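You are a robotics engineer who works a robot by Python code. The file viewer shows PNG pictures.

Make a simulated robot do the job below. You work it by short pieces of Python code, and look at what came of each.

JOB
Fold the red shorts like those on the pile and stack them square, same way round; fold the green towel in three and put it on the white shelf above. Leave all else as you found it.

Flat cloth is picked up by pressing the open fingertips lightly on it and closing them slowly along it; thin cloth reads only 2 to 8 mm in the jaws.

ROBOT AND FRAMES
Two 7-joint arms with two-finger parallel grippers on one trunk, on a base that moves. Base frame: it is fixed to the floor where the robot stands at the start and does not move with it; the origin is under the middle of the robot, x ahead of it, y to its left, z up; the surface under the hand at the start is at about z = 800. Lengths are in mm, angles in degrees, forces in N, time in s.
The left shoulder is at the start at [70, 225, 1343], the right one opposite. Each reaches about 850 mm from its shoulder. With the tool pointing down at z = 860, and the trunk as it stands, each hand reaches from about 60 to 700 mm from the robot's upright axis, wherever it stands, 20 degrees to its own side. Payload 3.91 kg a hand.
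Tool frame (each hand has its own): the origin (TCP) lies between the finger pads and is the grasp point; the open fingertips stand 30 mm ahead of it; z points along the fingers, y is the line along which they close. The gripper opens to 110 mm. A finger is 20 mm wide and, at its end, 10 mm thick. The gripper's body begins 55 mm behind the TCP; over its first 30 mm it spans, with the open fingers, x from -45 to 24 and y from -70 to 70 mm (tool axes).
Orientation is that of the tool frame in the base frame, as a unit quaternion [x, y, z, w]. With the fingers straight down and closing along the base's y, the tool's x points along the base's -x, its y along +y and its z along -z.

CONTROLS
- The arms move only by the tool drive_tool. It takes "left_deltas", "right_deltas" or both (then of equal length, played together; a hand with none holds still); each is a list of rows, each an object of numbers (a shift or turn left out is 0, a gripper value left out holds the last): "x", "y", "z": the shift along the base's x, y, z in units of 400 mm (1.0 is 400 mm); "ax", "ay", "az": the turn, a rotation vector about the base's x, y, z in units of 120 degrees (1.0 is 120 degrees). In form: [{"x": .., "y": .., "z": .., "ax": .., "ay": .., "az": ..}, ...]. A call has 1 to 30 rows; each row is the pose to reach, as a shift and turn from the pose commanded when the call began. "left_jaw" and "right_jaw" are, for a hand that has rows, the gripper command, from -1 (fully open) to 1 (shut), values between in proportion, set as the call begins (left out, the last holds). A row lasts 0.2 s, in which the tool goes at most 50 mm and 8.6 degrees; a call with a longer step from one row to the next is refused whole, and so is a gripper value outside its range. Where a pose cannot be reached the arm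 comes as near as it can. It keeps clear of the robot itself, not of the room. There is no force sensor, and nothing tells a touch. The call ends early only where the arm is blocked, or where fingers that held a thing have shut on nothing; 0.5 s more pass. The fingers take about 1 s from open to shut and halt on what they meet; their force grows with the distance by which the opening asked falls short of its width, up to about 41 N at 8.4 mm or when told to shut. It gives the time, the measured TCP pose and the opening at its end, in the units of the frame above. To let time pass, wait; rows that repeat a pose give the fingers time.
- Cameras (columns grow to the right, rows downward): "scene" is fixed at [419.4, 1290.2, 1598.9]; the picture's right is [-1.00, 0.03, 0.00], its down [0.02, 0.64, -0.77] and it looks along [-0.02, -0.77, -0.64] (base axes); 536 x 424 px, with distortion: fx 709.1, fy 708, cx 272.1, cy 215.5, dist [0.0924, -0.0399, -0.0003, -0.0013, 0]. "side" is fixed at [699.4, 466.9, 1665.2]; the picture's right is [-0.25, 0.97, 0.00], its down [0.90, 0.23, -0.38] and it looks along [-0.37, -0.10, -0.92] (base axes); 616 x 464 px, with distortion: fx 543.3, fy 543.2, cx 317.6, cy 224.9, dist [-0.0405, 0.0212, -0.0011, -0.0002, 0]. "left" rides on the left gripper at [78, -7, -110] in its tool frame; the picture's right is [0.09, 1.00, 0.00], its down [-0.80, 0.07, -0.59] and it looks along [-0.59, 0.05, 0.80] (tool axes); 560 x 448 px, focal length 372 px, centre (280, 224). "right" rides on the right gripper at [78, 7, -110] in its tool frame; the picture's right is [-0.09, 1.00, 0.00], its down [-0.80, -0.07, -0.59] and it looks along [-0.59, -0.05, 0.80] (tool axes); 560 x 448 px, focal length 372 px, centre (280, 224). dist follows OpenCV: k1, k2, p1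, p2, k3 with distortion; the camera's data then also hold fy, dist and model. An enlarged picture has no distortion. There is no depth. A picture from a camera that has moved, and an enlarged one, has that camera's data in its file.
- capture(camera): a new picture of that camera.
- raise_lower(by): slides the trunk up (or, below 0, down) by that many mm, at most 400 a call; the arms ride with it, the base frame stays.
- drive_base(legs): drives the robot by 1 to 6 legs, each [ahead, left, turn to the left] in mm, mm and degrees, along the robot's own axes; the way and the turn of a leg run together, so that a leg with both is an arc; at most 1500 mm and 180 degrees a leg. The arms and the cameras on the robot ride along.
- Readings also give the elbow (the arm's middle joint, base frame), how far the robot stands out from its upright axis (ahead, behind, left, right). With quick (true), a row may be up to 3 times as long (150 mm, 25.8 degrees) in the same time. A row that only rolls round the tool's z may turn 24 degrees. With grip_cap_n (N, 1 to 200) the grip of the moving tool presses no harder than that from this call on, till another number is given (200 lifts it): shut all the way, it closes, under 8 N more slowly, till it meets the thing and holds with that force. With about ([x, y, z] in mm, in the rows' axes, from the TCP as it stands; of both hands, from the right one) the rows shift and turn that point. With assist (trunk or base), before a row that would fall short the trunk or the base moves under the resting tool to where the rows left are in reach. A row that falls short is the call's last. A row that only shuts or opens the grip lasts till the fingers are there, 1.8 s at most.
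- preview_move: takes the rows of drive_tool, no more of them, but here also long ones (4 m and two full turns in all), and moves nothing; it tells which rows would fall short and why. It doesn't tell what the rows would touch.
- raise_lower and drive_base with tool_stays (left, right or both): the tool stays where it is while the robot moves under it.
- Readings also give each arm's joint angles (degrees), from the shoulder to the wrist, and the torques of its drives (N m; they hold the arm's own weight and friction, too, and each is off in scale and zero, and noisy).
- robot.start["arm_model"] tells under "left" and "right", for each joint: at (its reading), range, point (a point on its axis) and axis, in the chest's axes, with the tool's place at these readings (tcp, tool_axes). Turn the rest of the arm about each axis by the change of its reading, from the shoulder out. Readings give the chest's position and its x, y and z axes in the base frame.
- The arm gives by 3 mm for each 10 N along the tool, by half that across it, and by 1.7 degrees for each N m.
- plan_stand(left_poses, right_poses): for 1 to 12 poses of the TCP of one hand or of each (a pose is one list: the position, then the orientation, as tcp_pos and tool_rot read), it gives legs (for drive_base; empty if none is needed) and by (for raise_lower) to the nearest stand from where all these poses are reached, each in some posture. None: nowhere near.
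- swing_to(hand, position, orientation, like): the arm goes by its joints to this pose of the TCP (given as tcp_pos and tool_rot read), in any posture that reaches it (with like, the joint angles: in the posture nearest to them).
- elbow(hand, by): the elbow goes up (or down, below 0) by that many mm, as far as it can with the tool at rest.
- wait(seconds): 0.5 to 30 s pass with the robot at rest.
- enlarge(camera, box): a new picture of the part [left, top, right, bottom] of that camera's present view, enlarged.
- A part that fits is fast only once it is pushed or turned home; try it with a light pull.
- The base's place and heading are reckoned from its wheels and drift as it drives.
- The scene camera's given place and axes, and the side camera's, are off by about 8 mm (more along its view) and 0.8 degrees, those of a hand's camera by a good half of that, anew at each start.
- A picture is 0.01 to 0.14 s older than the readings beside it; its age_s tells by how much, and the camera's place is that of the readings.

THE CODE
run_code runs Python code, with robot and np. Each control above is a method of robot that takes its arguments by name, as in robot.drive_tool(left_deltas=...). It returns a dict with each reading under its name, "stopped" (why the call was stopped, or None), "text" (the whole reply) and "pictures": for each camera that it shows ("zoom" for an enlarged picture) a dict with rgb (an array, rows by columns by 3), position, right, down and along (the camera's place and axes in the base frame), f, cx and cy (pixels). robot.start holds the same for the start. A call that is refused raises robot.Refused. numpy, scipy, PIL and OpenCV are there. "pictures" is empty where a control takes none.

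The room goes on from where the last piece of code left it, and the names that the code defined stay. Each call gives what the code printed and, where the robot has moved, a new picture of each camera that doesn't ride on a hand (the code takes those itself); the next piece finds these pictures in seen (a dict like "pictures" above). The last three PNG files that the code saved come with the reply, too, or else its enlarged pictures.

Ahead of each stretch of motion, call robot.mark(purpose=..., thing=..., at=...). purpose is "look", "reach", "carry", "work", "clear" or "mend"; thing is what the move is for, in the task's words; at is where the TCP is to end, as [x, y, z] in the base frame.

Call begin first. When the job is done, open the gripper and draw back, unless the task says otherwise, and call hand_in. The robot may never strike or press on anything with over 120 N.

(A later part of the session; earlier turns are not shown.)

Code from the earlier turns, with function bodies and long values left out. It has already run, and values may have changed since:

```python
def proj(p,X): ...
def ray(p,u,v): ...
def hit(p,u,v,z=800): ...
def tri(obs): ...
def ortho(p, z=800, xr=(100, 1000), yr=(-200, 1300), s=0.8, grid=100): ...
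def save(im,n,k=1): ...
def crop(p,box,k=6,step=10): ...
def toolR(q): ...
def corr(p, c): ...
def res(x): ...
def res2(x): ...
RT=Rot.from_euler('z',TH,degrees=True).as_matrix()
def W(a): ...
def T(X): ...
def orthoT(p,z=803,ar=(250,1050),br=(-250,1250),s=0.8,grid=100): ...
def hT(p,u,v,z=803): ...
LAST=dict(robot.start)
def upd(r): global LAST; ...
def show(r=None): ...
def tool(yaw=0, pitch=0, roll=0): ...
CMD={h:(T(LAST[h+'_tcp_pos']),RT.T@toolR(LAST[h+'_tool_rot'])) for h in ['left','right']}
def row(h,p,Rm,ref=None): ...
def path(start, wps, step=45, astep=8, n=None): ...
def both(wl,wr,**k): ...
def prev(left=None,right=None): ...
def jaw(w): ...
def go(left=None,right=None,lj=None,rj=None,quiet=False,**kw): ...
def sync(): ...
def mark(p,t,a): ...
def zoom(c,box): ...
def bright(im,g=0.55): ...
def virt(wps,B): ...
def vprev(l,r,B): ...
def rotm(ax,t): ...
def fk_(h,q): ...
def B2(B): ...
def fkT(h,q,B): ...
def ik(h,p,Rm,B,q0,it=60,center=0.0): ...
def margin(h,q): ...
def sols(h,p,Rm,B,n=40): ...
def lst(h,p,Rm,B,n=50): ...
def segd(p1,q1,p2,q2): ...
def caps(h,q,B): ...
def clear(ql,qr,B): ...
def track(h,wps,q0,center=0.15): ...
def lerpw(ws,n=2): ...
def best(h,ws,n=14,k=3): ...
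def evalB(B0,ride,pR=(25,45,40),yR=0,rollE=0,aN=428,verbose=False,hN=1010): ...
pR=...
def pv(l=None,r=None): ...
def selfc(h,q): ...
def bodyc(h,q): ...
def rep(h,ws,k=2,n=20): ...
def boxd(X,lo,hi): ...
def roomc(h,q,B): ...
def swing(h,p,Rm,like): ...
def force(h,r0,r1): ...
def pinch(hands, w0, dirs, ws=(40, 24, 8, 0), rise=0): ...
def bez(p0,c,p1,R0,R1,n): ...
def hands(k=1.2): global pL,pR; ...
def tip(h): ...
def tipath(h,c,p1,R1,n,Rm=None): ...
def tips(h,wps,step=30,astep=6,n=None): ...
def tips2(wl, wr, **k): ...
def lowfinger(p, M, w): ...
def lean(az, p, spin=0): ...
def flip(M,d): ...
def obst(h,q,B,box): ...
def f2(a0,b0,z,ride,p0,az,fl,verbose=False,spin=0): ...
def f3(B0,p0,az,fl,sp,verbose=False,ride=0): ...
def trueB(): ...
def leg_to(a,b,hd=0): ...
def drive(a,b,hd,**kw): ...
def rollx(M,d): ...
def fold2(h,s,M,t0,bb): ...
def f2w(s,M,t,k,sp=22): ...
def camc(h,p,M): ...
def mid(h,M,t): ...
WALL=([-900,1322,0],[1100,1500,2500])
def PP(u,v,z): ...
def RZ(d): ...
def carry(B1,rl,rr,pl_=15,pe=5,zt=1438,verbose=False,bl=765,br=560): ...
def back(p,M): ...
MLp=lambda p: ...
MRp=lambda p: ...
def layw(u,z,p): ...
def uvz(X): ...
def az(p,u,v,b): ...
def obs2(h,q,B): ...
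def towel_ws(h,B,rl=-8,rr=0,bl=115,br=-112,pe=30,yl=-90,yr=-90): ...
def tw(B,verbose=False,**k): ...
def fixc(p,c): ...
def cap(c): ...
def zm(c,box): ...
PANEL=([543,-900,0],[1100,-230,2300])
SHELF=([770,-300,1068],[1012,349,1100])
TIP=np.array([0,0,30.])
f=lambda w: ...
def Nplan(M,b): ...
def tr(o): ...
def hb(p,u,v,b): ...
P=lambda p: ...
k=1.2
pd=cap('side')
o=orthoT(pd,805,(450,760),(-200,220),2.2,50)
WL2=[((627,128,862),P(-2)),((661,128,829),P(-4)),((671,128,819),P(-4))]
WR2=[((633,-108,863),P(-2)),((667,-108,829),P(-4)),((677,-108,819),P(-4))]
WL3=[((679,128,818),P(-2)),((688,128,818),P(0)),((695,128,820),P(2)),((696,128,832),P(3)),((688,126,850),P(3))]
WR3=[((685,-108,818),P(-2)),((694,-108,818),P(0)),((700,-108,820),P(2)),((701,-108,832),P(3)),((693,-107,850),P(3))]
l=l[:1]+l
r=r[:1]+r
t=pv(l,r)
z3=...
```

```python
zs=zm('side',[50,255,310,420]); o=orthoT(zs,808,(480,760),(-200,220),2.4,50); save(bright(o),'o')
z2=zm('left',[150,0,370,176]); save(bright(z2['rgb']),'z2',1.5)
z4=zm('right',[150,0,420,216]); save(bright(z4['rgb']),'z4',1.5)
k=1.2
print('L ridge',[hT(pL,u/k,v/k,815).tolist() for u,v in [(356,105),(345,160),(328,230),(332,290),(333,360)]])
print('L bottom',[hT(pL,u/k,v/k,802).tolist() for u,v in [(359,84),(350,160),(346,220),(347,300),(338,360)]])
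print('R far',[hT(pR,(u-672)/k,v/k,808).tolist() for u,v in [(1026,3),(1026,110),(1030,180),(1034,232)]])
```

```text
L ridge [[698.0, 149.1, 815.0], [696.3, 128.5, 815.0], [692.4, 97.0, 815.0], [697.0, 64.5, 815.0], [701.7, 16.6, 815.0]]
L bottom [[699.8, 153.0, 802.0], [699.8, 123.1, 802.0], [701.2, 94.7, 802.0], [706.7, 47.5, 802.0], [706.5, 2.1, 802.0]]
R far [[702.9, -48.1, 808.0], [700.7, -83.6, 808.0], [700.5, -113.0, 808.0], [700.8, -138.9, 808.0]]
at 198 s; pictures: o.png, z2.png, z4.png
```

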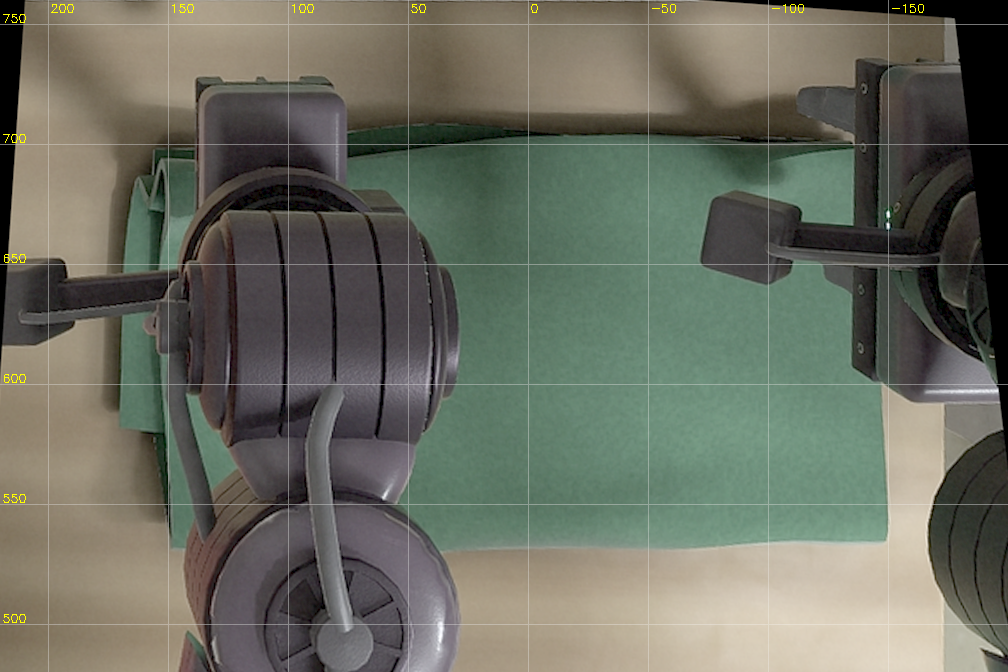

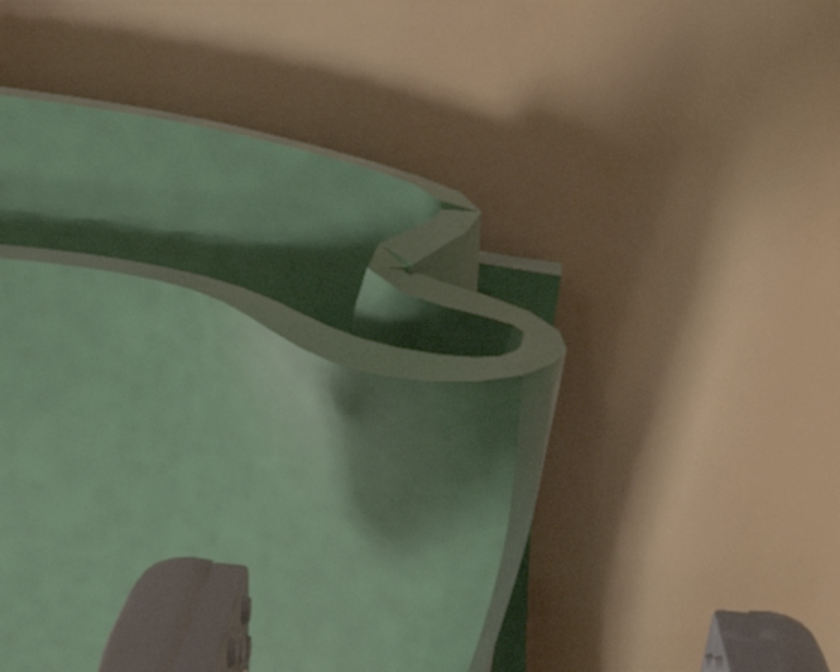

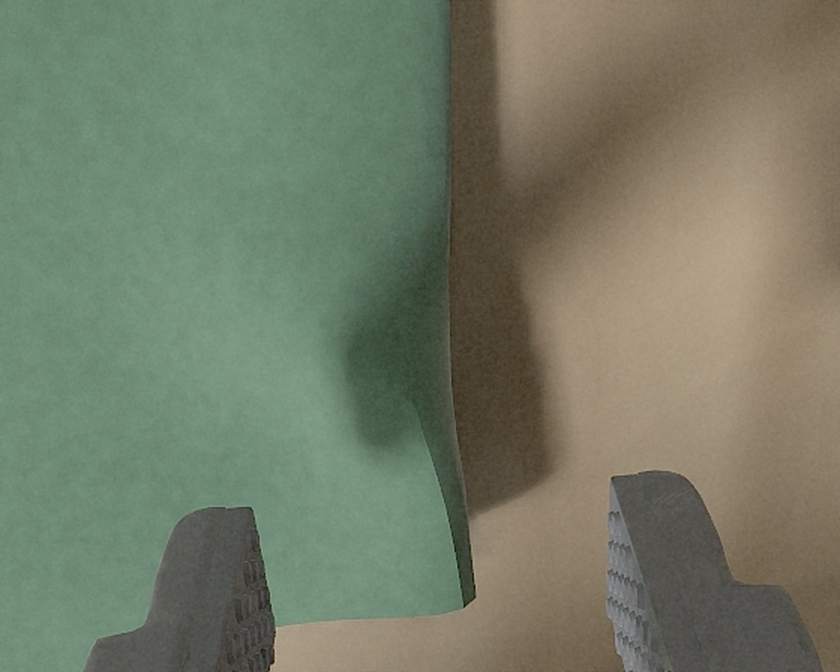

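```python
print(PANEL,SHELF,WALL)
B0=trueB()
def sim(seq):
    # seq: list of (tipL,tipR,pitch,B)
    out={}
    for h,i in (('left',0),('right',1)):
        q=np.array(LAST[h+'_joint angles']); prev=(tip(h),3.0,np.array(B0)); rows=[]
        for s in seq:
            cur=(np.array(s[i],float),s[2],np.array(s[3],float)); w=[]
            for t in np.linspace(0,1,7)[1:]:
                p=prev[0]+(cur[0]-prev[0])*t; M=P(prev[1]+(cur[1]-prev[1])*t); w.append((p-M@TIP,M,tuple(prev[2]+(cur[2]-prev[2])*t)))
            qs,em=track(h,w,q,center=0.05); q=qs[-1]; prev=cur
            print(h,s[i],s[2],'err',round(em,1),q.round().tolist(),'marg',round(min(margin(h,x) for x in qs)),'panel/shelf/wall',[round(min(obst(h,x,ww[2],bx) for x,ww in zip(qs,w))) for bx in (PANEL,SHELF,WALL)])
B1=(B0[0],B0[1],B0[2],1440); B2_=(245,130,0,1440)
sim([((646,88,808),(651,-105,808),0,B0),((640,88,950),(640,-105,950),8,B0),((640,88,1140),(640,-105,1140),28,B0),((640,88,1223),(640,-105,1223),28,B1),
     ((797,168,1223),(797,-25,1223),28,B2_),((803,168,1195),(803,-25,1195),20,B2_),((888,168,1110),(888,-25,1110),2,B2_),((913,168,1107),(913,-25,1107),0,B2_),((890,168,1170),(890,-25,1170),12,B2_),((720,168,1200),(720,-25,1200),30,B2_)])
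```

```text
([543, -900, 0], [1100, -230, 2300]) ([770, -300, 1068], [1012, 349, 1100]) ([-900, 1322, 0], [1100, 1500, 2500])
left (646, 88, 808) 0 err 0.0 [29.0, -12.0, -18.0, 49.0, 6.0, -80.0, -75.0] marg 11 panel/shelf/wall [270, 51, 990]
left (640, 88, 950) 8 err 0.0 [23.0, -6.0, -25.0, 82.0, 6.0, -98.0, -70.0] marg 12 panel/shelf/wall [270, 63, 990]
left (640, 88, 1140) 28 err 0.0 [31.0, 1.0, -34.0, 108.0, 9.0, -110.0, -65.0] marg 5 panel/shelf/wall [270, 69, 990]
left (640, 88, 1223) 28 err 0.0 [31.0, 2.0, -35.0, 108.0, 11.0, -110.0, -67.0] marg 5 panel/shelf/wall [270, 185, 989]
left (797, 168, 1223) 28 err 0.0 [31.0, 3.0, -35.0, 108.0, 13.0, -110.0, -67.0] marg 5 panel/shelf/wall [283, 171, 907]
left (803, 168, 1195) 20 err 0.0 [31.0, -1.0, -31.0, 101.0, 14.0, -112.0, -72.0] marg 3 panel/shelf/wall [350, 151, 911]
left (888, 168, 1110) 2 err 0.0 [48.0, -13.0, -16.0, 55.0, 12.0, -103.0, -81.0] marg 4 panel/shelf/wall [350, 80, 911]
left (913, 168, 1107) 0 err 0.0 [57.0, -15.0, -10.0, 39.0, 6.0, -98.0, -78.0] marg 8 panel/shelf/wall [350, 79, 911]
left (890, 168, 1170) 12 err 0.0 [45.0, -11.0, -19.0, 71.0, 8.0, -105.0, -76.0] marg 9 panel/shelf/wall [350, 88, 911]
left (720, 168, 1200) 30 err 0.0 [23.0, 12.0, -43.0, 124.0, 12.0, -111.0, -56.0] marg 4 panel/shelf/wall [350, 132, 861]
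right (651, -105, 808) 0 err 0.0 [23.0, -5.0, -7.0, 59.0, 16.0, -83.0, 83.0] marg 18 panel/shelf/wall [74, 46, 1320]
right (640, -105, 950) 8 err 0.0 [18.0, 2.0, -16.0, 91.0, 23.0, -101.0, 84.0] marg 14 panel/shelf/wall [77, 62, 1320]
right (640, -105, 1140) 28 err 0.0 [24.0, 11.0, -21.0, 117.0, 23.0, -111.0, 91.0] marg 4 panel/shelf/wall [77, 69, 1320]
right (640, -105, 1223) 28 err 0.0 [24.0, 10.0, -21.0, 117.0, 22.0, -111.0, 92.0] marg 4 panel/shelf/wall [77, 185, 1320]
right (797, -25, 1223) 28 err 0.0 [24.0, 9.0, -21.0, 116.0, 21.0, -111.0, 92.0] marg 4 panel/shelf/wall [69, 171, 1240]
right (803, -25, 1195) 20 err 0.0 [26.0, 6.0, -19.0, 108.0, 20.0, -114.0, 90.0] marg 1 panel/shelf/wall [70, 151, 1240]
right (888, -25, 1110) 2 err 0.0 [44.0, -3.0, -12.0, 64.0, 18.0, -107.0, 83.0] marg 2 panel/shelf/wall [77, 80, 1240]
right (913, -25, 1107) 0 err 0.0 [51.0, -5.0, -10.0, 50.0, 19.0, -103.0, 81.0] marg 9 panel/shelf/wall [99, 79, 1240]
right (890, -25, 1170) 12 err 0.0 [42.0, -0.0, -16.0, 78.0, 24.0, -108.0, 81.0] marg 7 panel/shelf/wall [84, 88, 1240]
right (720, -25, 1200) 30 err 0.0 [12.0, 20.0, -27.0, 132.0, 26.0, -109.0, 97.0] marg 4 panel/shelf/wall [69, 132, 1240]
at 198 s; pictures: none, as the robot has not moved
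```

```python
WL=[((660,100,844),P(1)),((646,88,826),P(0)),((646,88,815),P(0)),((646,88,807.3),P(0))]
WR=[((665,-106,844),P(1)),((651,-105,826),P(0)),((651,-105,815),P(0)),((651,-105,807.3),P(0))]
l,r=tips2(WL,WR,step=22)
t=pv(l,r); print(t[:200])
if t.startswith('every'):
    mark('reach','folded green towel',(646,88,838))
    go(l,r,lj=64,rj=64)
    hands()
```

```text
every row is in reach
!! left err [ 1.4 -0.2  4.6]
left T [647.4  87.8 841.9] z [ 0.01 -0.   -1.  ] y [ 1.   -0.    0.01] w 64.3 q [29.2, -10.1, -19.5, 50.2, -4.9, -80.1, -64.0] elb [ 316.  220. 1110.]
right T [ 650.8 -103.   840.3] z [ 0.01 -0.   -1.  ] y [1.   0.01 0.01] w 63.9 q [23.2, -5.3, -7.3, 60.1, 17.6, -83.1, 81.6] elb [ 297. -140. 1091.]
base [88.9 55.4] 0.43 chest z 1357.0 stopped None t 199.9
at 200 s; pictures: scene, side, hands.png
```

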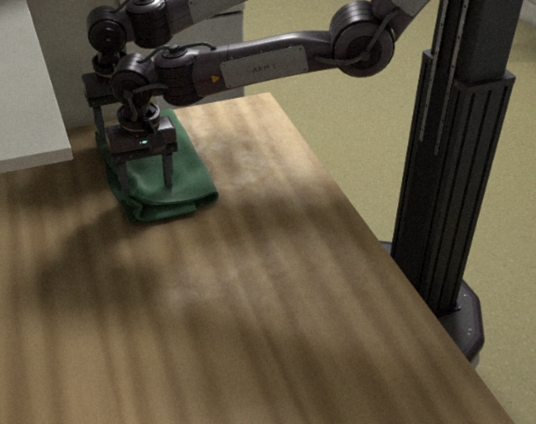

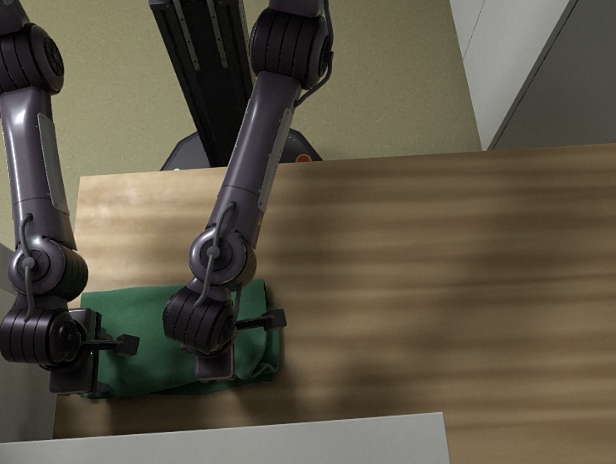

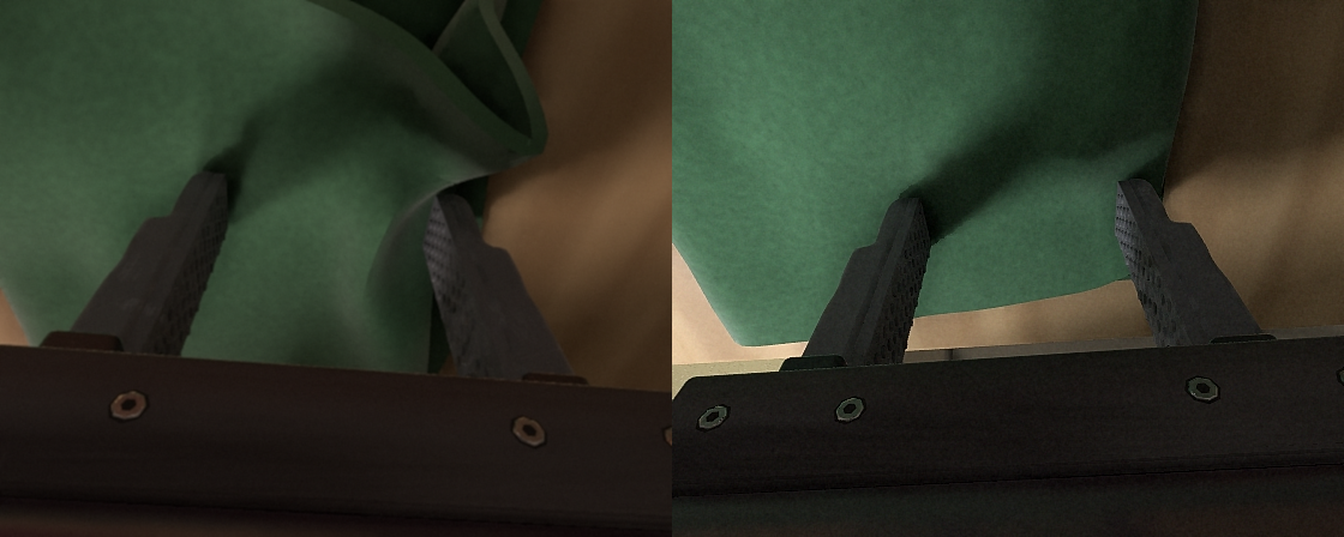

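```python
z2=zm('left',[260,0,500,260]); save(bright(z2['rgb']),'z2',1.6)
z3=zm('scene',[95,150,225,235]); save(bright(z3['rgb']),'z3',1.7)
z4=zm('right',[300,60,480,260]); save(bright(z4['rgb']),'z4',1.2)
```

```text
at 200 s; pictures: z2.png, z3.png, z4.png
```

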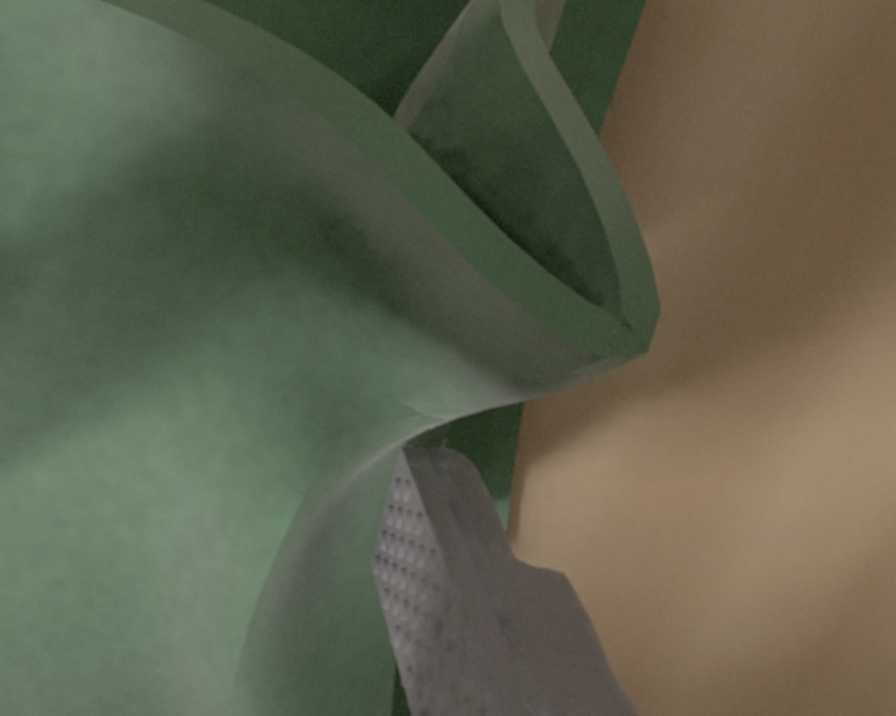

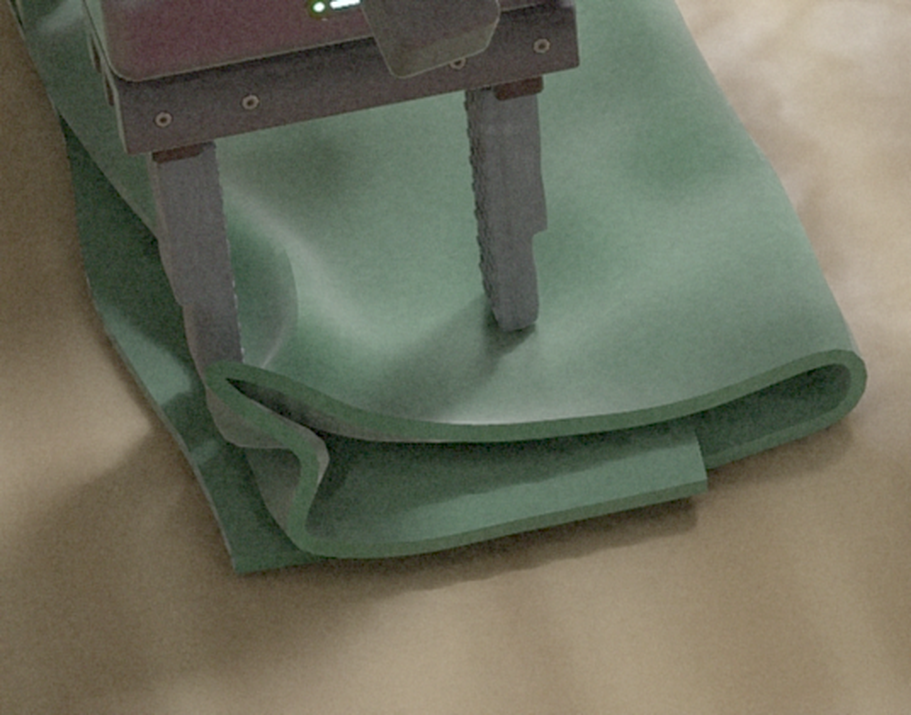

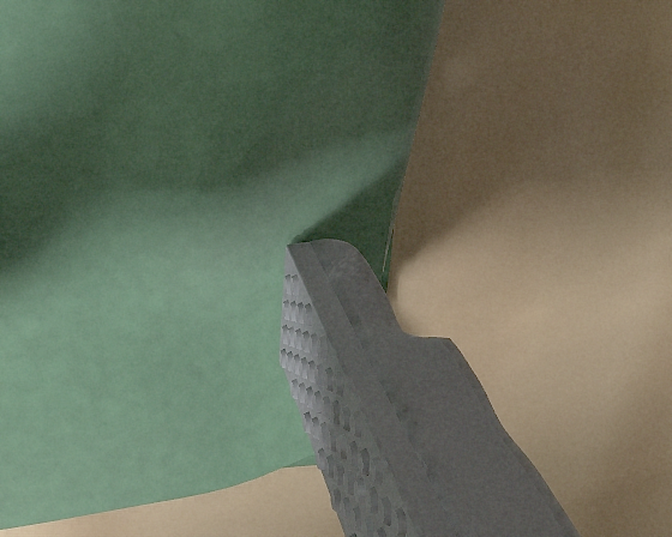

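```python
for h in ('left','right'):
    Rm=RT.T@toolR(LAST[h+'_tool_rot']); print(h,np.degrees(np.arcsin(Rm[0,2])).round(2),np.degrees(np.arcsin(Rm[1,2])).round(2), (T(LAST[h+'_tcp_pos'])+Rm@TIP).round(1))
print([k for k in LAST if 'torq' in k]); print([LAST[k] for k in LAST if 'torq' in k])
```

```text
left 0.64 -0.11 [647.7  87.7 811.9]
right 0.32 -0.05 [ 651.  -103.   810.3]
['left_joint torques', 'right_joint torques']
[[11.58, -2.51, 0.29, 4.95, -0.02, 0.37, 0.01], [13.6, -1.31, 0.51, 5.88, 0.24, 0.15, 0.15]]
at 200 s; pictures: none, as the robot has not moved
```

```python
mark('reach','folded green towel',(671,88,838))
p0={h:CMD[h][0].copy() for h in ('left','right')}; w0=64; wp=w0
for w in (48,33,20,0):
    kw={}
    for h in ('left','right'):
        g=lambda ww:p0[h]+np.array([0.9,0,0])*(w0-max(ww,13))/2
        kw[h]=[(g(wp+(w-wp)*t),CMD[h][1]) for t in (0.5,1)]; kw[h[0]+'j']=w
    go(quiet=True,grip_cap_n=22,**kw); wp=w
    print(w,[(LAST[h+'_grip_width'],T(LAST[h+'_tcp_pos']).round(1).tolist()) for h in ('left','right')])
hands()
z3=zm('scene',[95,150,225,235]); save(bright(z3['rgb']),'z3',1.7)
```

```text
!! left err [ 3.3 -1.   4.1]
48 [(47.3, [656.5, 87.0, 841.4]), (46.8, [659.3, -103.3, 840.2])]
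!! left err [ 2.1 -0.8  4.6]
33 [(33.2, [662.1, 87.2, 841.9]), (32.5, [665.5, -103.3, 840.3])]
!! left err [ 1.4 -1.2  5. ]
20 [(21.4, [667.2, 86.8, 842.3]), (21.4, [670.7, -103.3, 840.3])]
!! left err [ 1.8 -1.1  5. ]
0 [(17.2, [670.7, 86.9, 842.3]), (17.0, [674.0, -103.0, 840.6])]
at 203 s; pictures: scene, side, hands.png, z3.png
```

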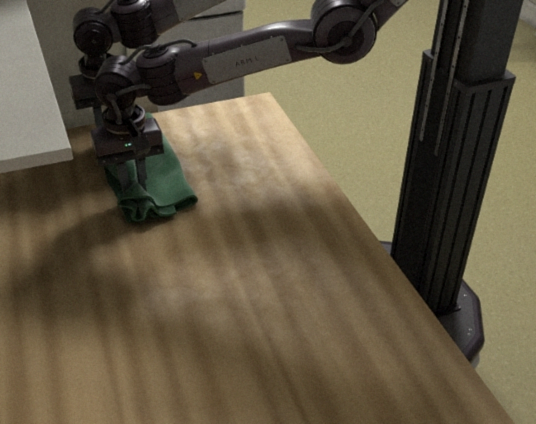

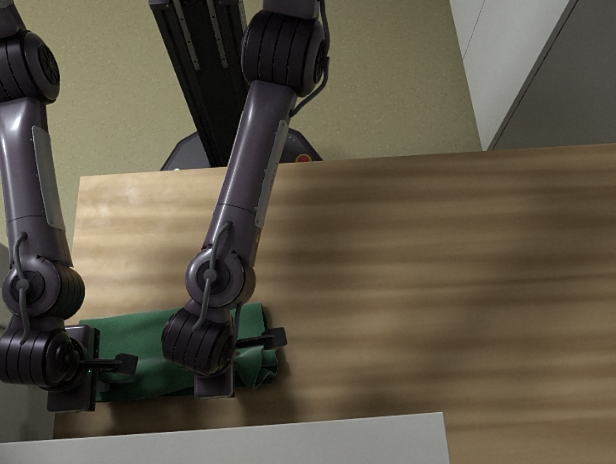

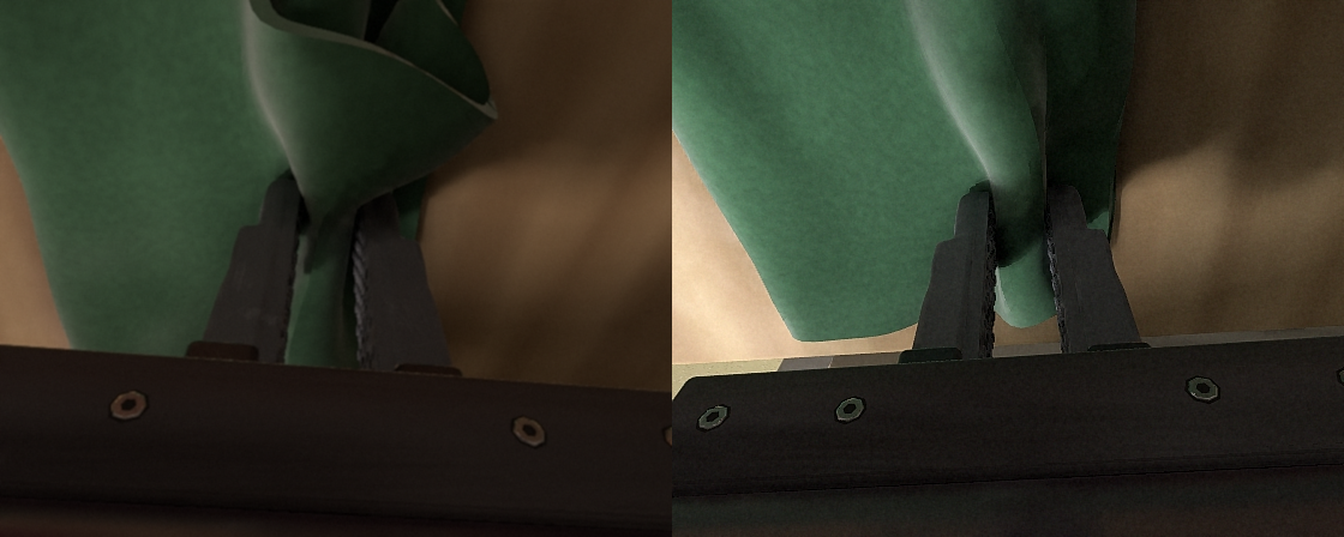

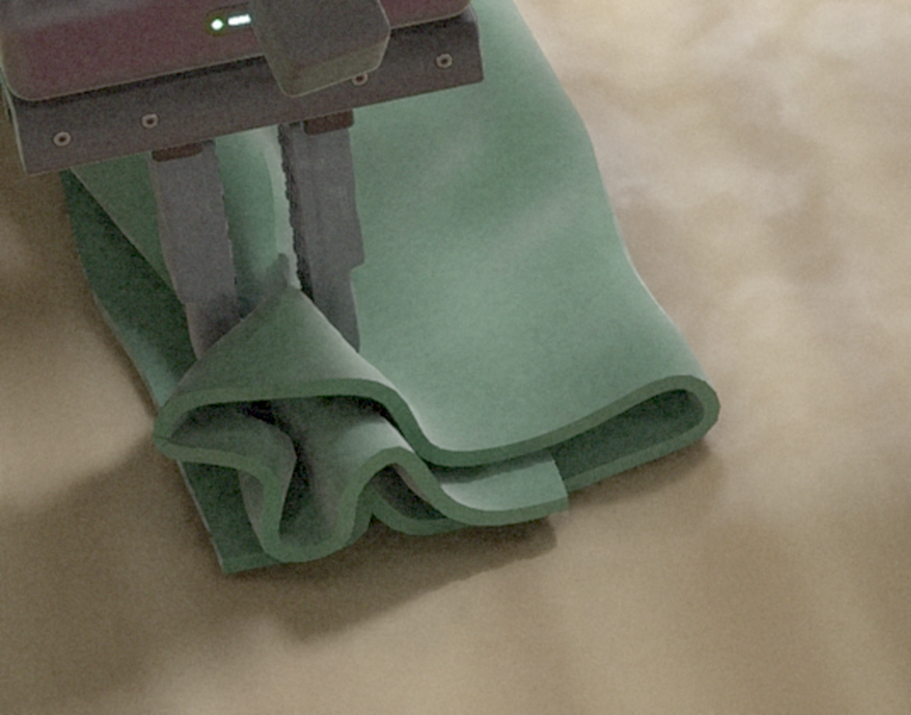

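```python
WL=[((664,88,850),P(2)),((650,89,910),P(7)),((642,90,980),P(15))]
WR=[((667,-105,850),P(2)),((651,-105,910),P(7)),((642,-105,980),P(15))]
l,r=tips2(WL,WR,step=25)
t=pv(l,r); print(t[:200])
if t.startswith('every'):
    mark('carry','folded green towel to the white shelf',(888,168,1140))
    go(l,r)
    hands()
    z3=zm('scene',[70,30,250,180]); save(bright(z3['rgb']),'z3',1.7)
```

```text
every row is in reach
left T [ 635.    89.9 1009.1] z [ 0.26 -0.   -0.97] y [0.97 0.   0.26] w 12.6 q [20.4, -3.9, -25.2, 91.4, -6.8, -97.5, -58.5] elb [ 277.  249. 1083.]
right T [ 634.8 -103.6 1008.7] z [ 0.26  0.01 -0.97] y [0.97 0.   0.26] w 15.0 q [15.1, 3.8, -17.3, 99.5, 25.0, -99.2, 83.1] elb [ 258. -185. 1072.]
base [89.  55.3] 0.43 chest z 1356.7 stopped None t 205.7
at 207 s; pictures: scene, side, hands.png, z3.png
```

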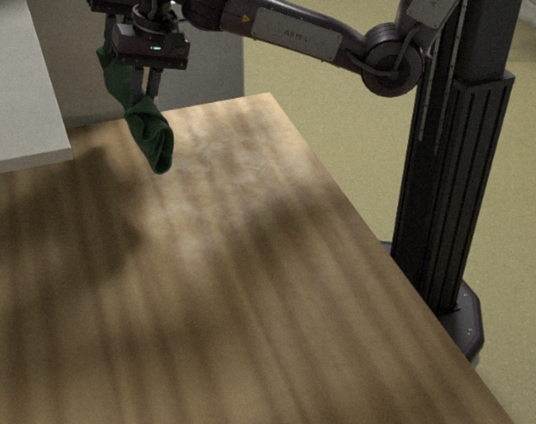

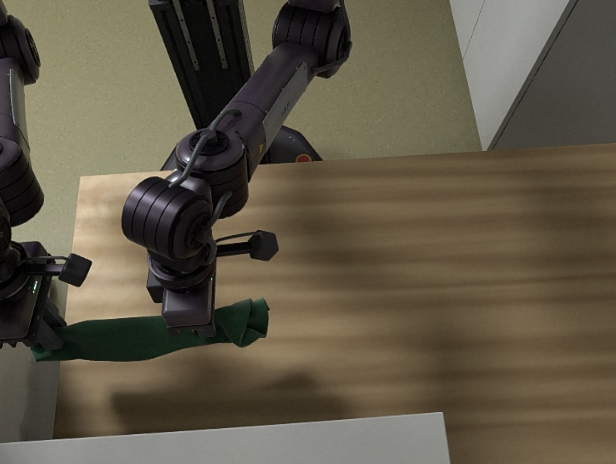

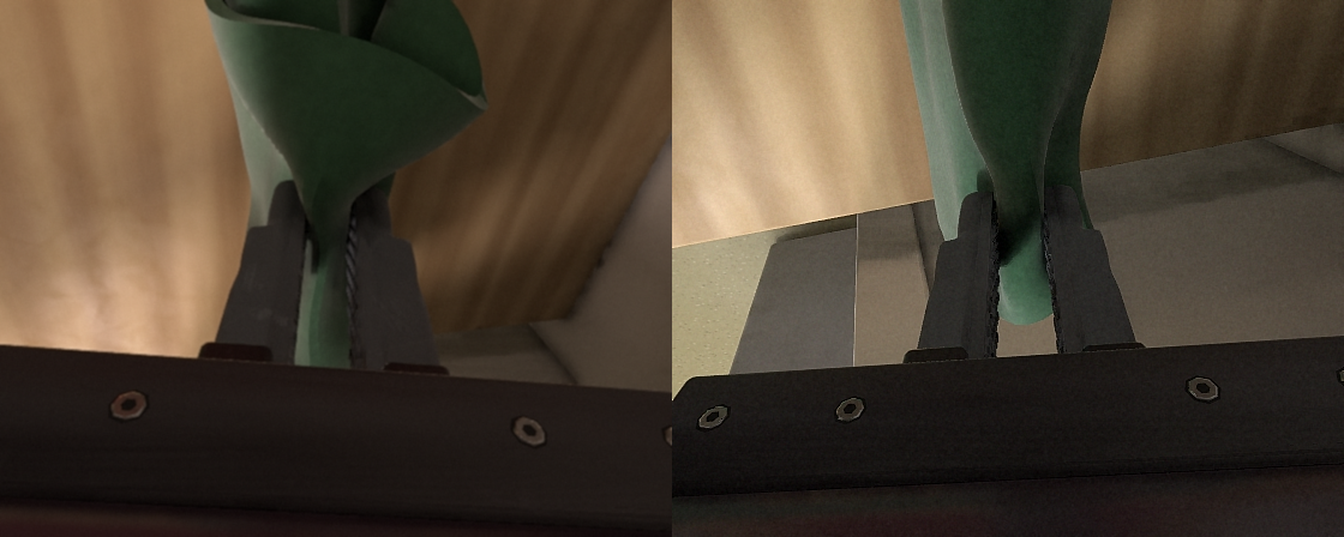

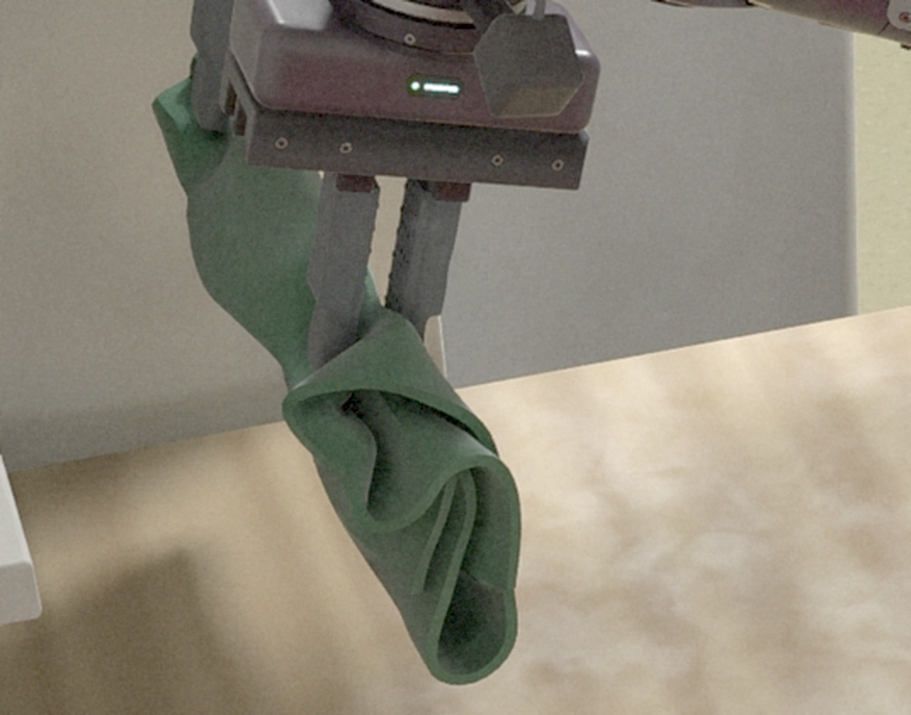

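```python
z1=zm('side',[20,265,290,395]); save(bright(z1['rgb']),'z1',1.9)
z3=zm('scene',[90,40,200,185]); save(bright(z3['rgb']),'z3',2.2)
z2=zm('left',[140,0,440,240]); save(bright(z2['rgb']),'z2',1.4)
print(z3['rgb'].shape,[ (proj(z3,W(tip(h)))*2.2).round() for h in ('left','right')],[ (proj(z1,W(tip(h)))*1.9).round() for h in ('left','right')])
```

```text
(421, 536, 3) [array([561., 431.]), array([407.,  91.])] [array([819., 411.]), array([155., 458.])]
at 207 s; pictures: z1.png, z3.png, z2.png
```

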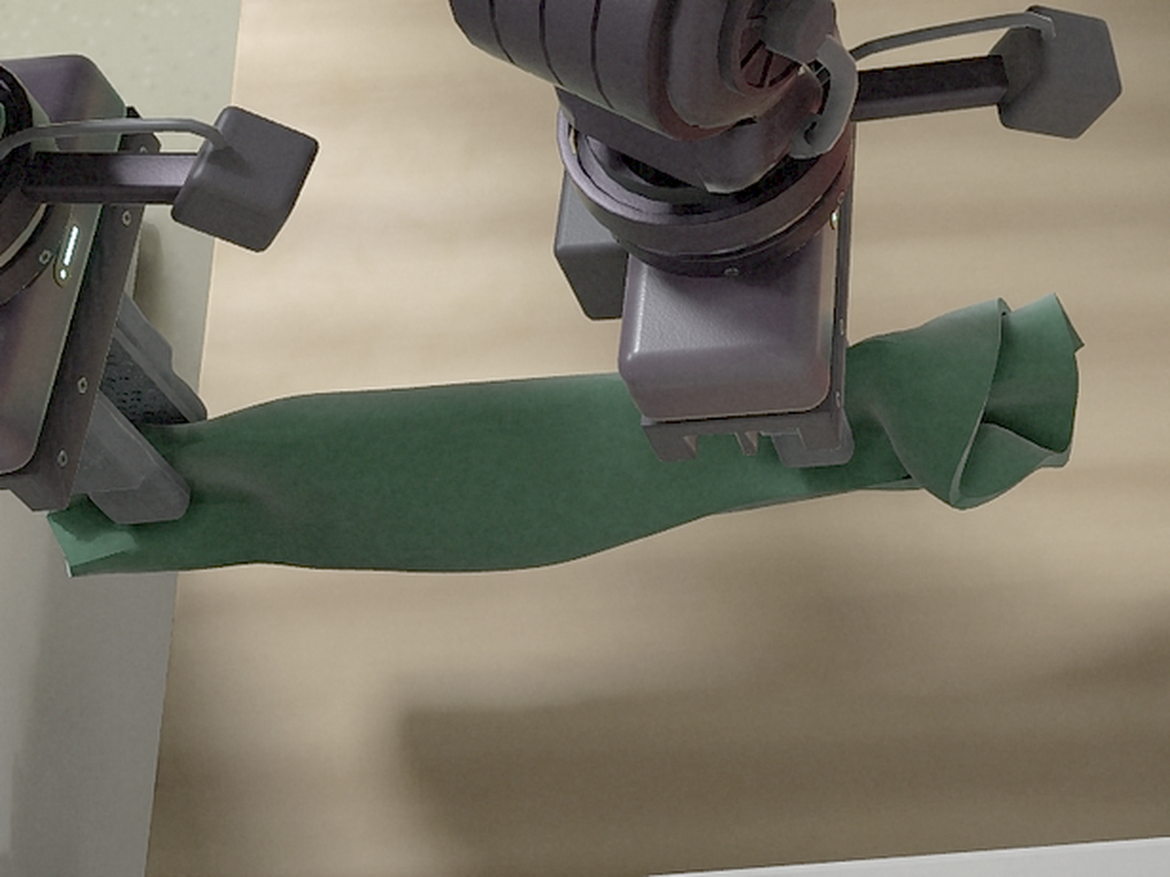

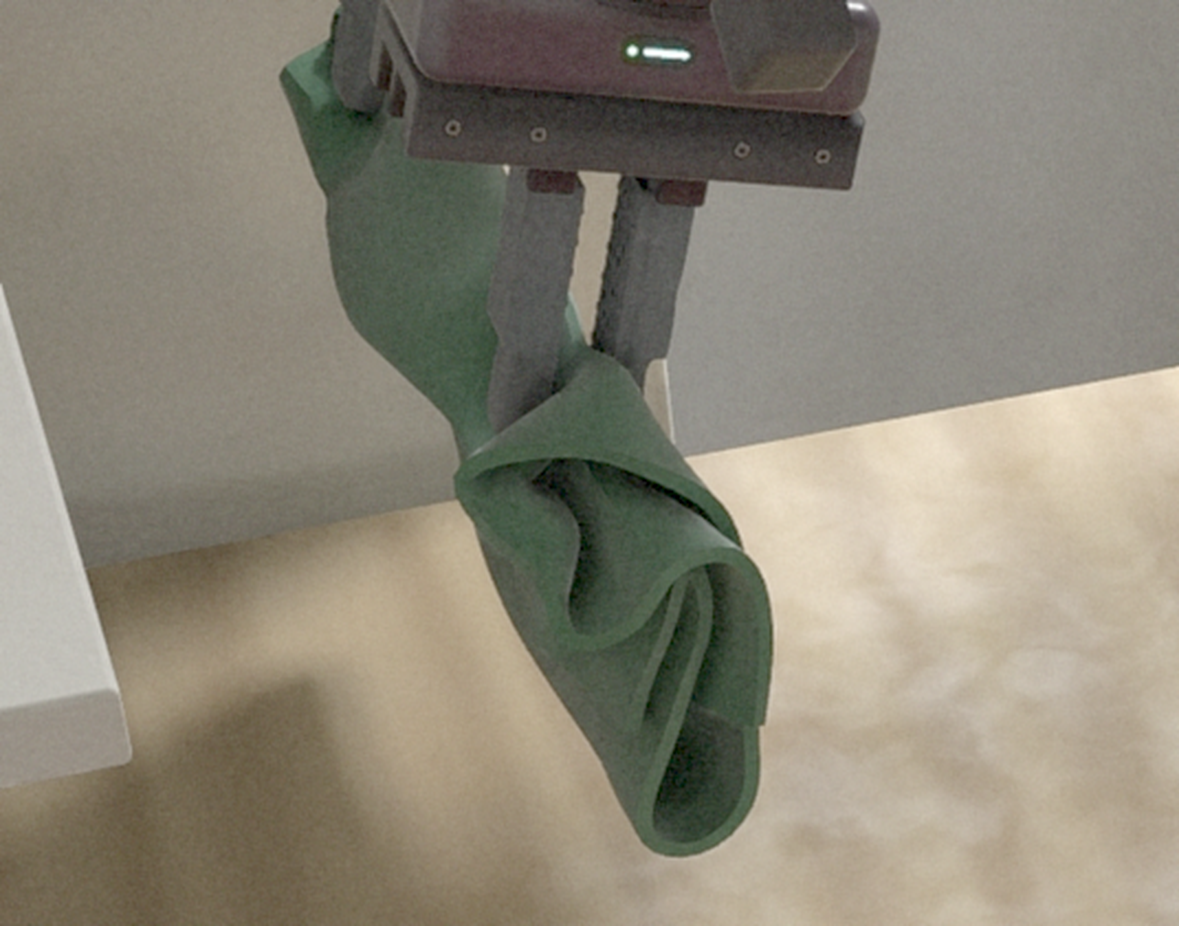

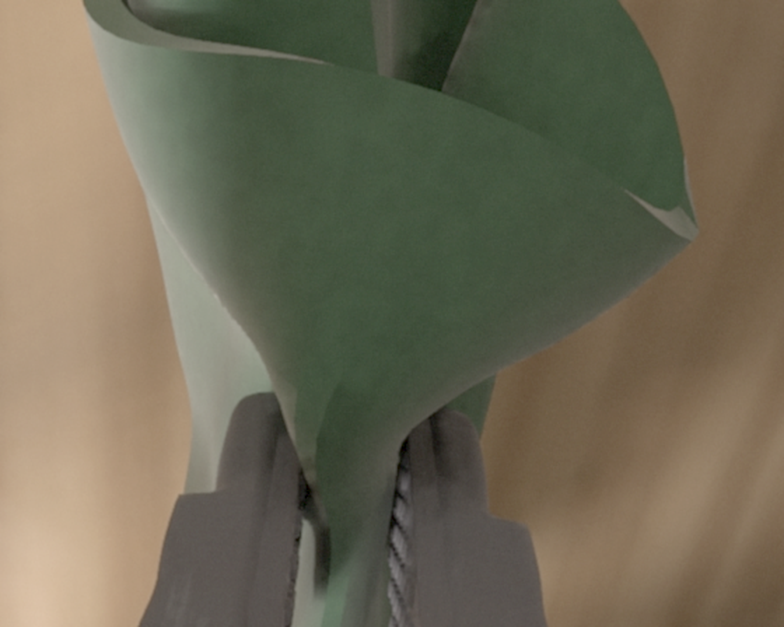

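```python
print('bottom',hb(z3,680/2.2,855/2.2,150),'hump',hb(z3,695/2.2,572/2.2,152),'corner',hb(z3,637/2.2,715/2.2,152))
WL=[((642,90,1060),P(24)),((645,90,1135),P(33))]
WR=[((642,-105,1060),P(24)),((645,-105,1135),P(33))]
l,r=tips2(WL,WR,step=32)
t=pv(l,r); print(t[:200])
if t.startswith('every'):
    go(l,r,quiet=True)
    upd(robot.raise_lower(by=84)); sync(); show()
    hands()
```

```text
bottom [634.5 150.  885. ] hump [623.2 152.  971.5] corner [641.8 152.  932.6]
every row is in reach
left T [ 630.2   90.3 1243.3] z [ 0.55 -0.   -0.84] y [ 0.84 -0.    0.55] w 11.7 q [27.2, 1.7, -31.6, 110.6, -4.5, -104.3, -54.8] elb [ 308.  278. 1181.]
right T [ 629.1 -103.7 1243.5] z [ 0.54  0.01 -0.84] y [ 0.84 -0.    0.54] w 14.5 q [20.0, 11.1, -20.6, 119.8, 21.5, -104.5, 92.5] elb [ 281. -222. 1169.]
base [89.  55.3] 0.43 chest z 1440.3 stopped None t 210.9
at 212 s; pictures: scene, side, hands.png
```

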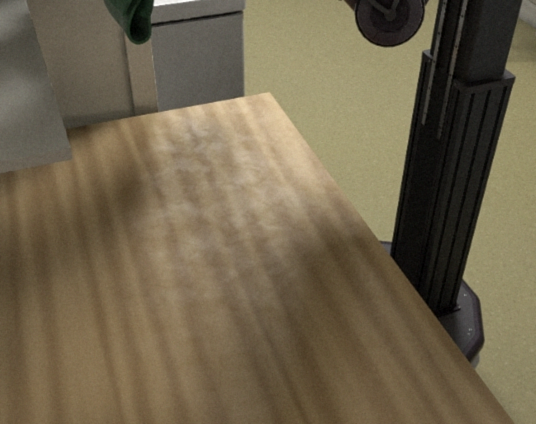

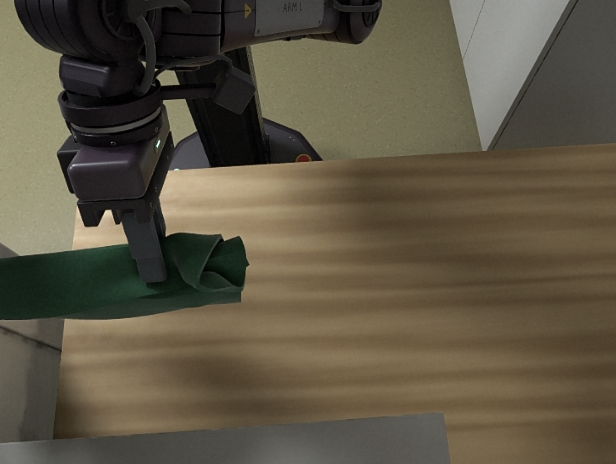

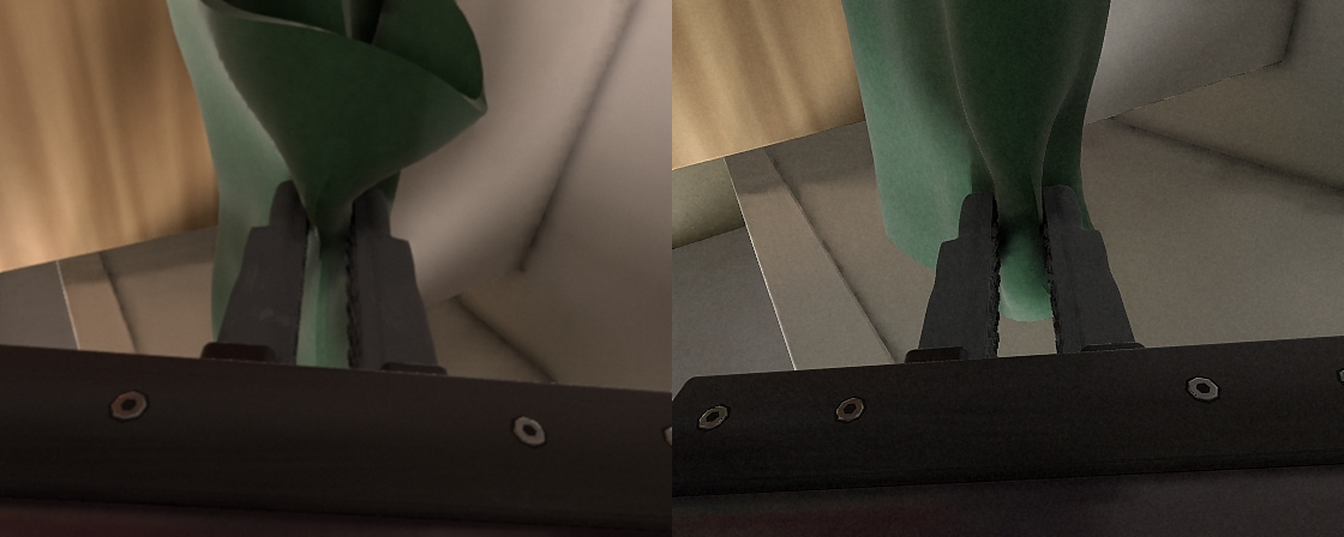

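```python
k=1.2
print('back right corner',tr([(pL,523/k,270/k),(pR,(1285-672)/k,62/k)]))
for z in (1098,):
    print('wall L',[hT(pL,u/k,v/k,z).tolist() for u,v in [(523,270),(575,140),(636,3)]],'wall R',[hT(pR,(u-672)/k,v/k,z).tolist() for u,v in [(1285,62),(1297,3)]])
    print('end',[hT(pL,u/k,v/k,z).tolist() for u,v in [(425,302),(470,287)]],[hT(pR,(u-672)/k,v/k,z).tolist() for u,v in [(1087,123),(1180,95)]])
pd=cap('side'); ps=cap('scene')
print('front',[hT(pd,u,v,1098).tolist() for u,v in [(3,442),(220,427),(443,413)]])
print('corner',tr([(pd,443,412.5),(ps,70,148)]))
z3=zm('scene',[80,0,180,60]); save(bright(z3['rgb']),'z3',1.2)
print('bottom',hb(ps,138,43,150), tip('left'))
```

```text
back right corner ([1014.8, -138.5, 1098.8], [[-1.4, -0.4], [2.1, -0.2]])
wall L [[1020.7, -141.7, 1098.0], [1014.6, 20.2, 1098.0], [1020.0, 136.7, 1098.0]] wall R [[1012.1, -138.2, 1098.0], [1007.5, -91.7, 1098.0]]
end [[858.1, -127.9, 1098.0], [925.6, -133.2, 1098.0]] [[780.3, -133.7, 1098.0], [874.2, -136.0, 1098.0]]
front [[772.4, -89.6, 1098.0], [772.1, 123.7, 1098.0], [774.9, 344.9, 1098.0]]
corner ([774.5, 345.0, 1098.1], [[0.0, 0.0], [0.0, -0.0]])
bottom [ 643.5  150.  1123. ] [ 646.53357419   90.16569073 1218.15103164]
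at 212 s; pictures: z3.png
```

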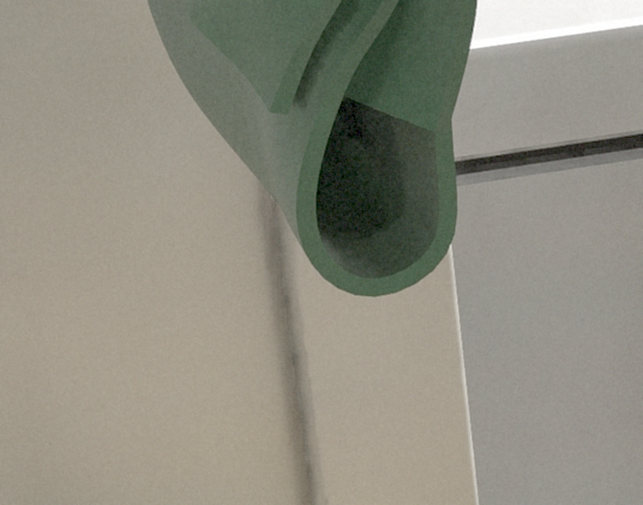

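```python
mark('carry','folded green towel to the white shelf',(888,187,1140))
drive(230,152,0.43); show(); print(trueB(),tip('left'),tip('right'))
hands()
```

```text
left T [ 771.5  191.2 1243.6] z [ 0.54 -0.01 -0.84] y [ 0.84 -0.01  0.54] w 11.7 q [27.2, 1.7, -31.6, 110.7, -4.5, -104.4, -54.8] elb [ 450.  379. 1181.]
right T [ 769.7   -2.5 1244.1] z [ 0.54  0.   -0.84] y [ 0.84 -0.    0.54] w 14.5 q [20.2, 11.1, -20.7, 119.8, 21.3, -104.8, 92.5] elb [ 421. -120. 1169.]
base [233.2 155.6] 0.43 chest z 1440.2 stopped None t 214.0
(np.float64(230.92144432648448), np.float64(153.57615214200197), np.float64(0.39195487259243283), np.float64(1440.2)) [ 787.79477028  190.88720391 1218.40812384] [ 785.95452249   -2.53652278 1218.88871295]
at 215 s; pictures: scene, side, hands.png
```

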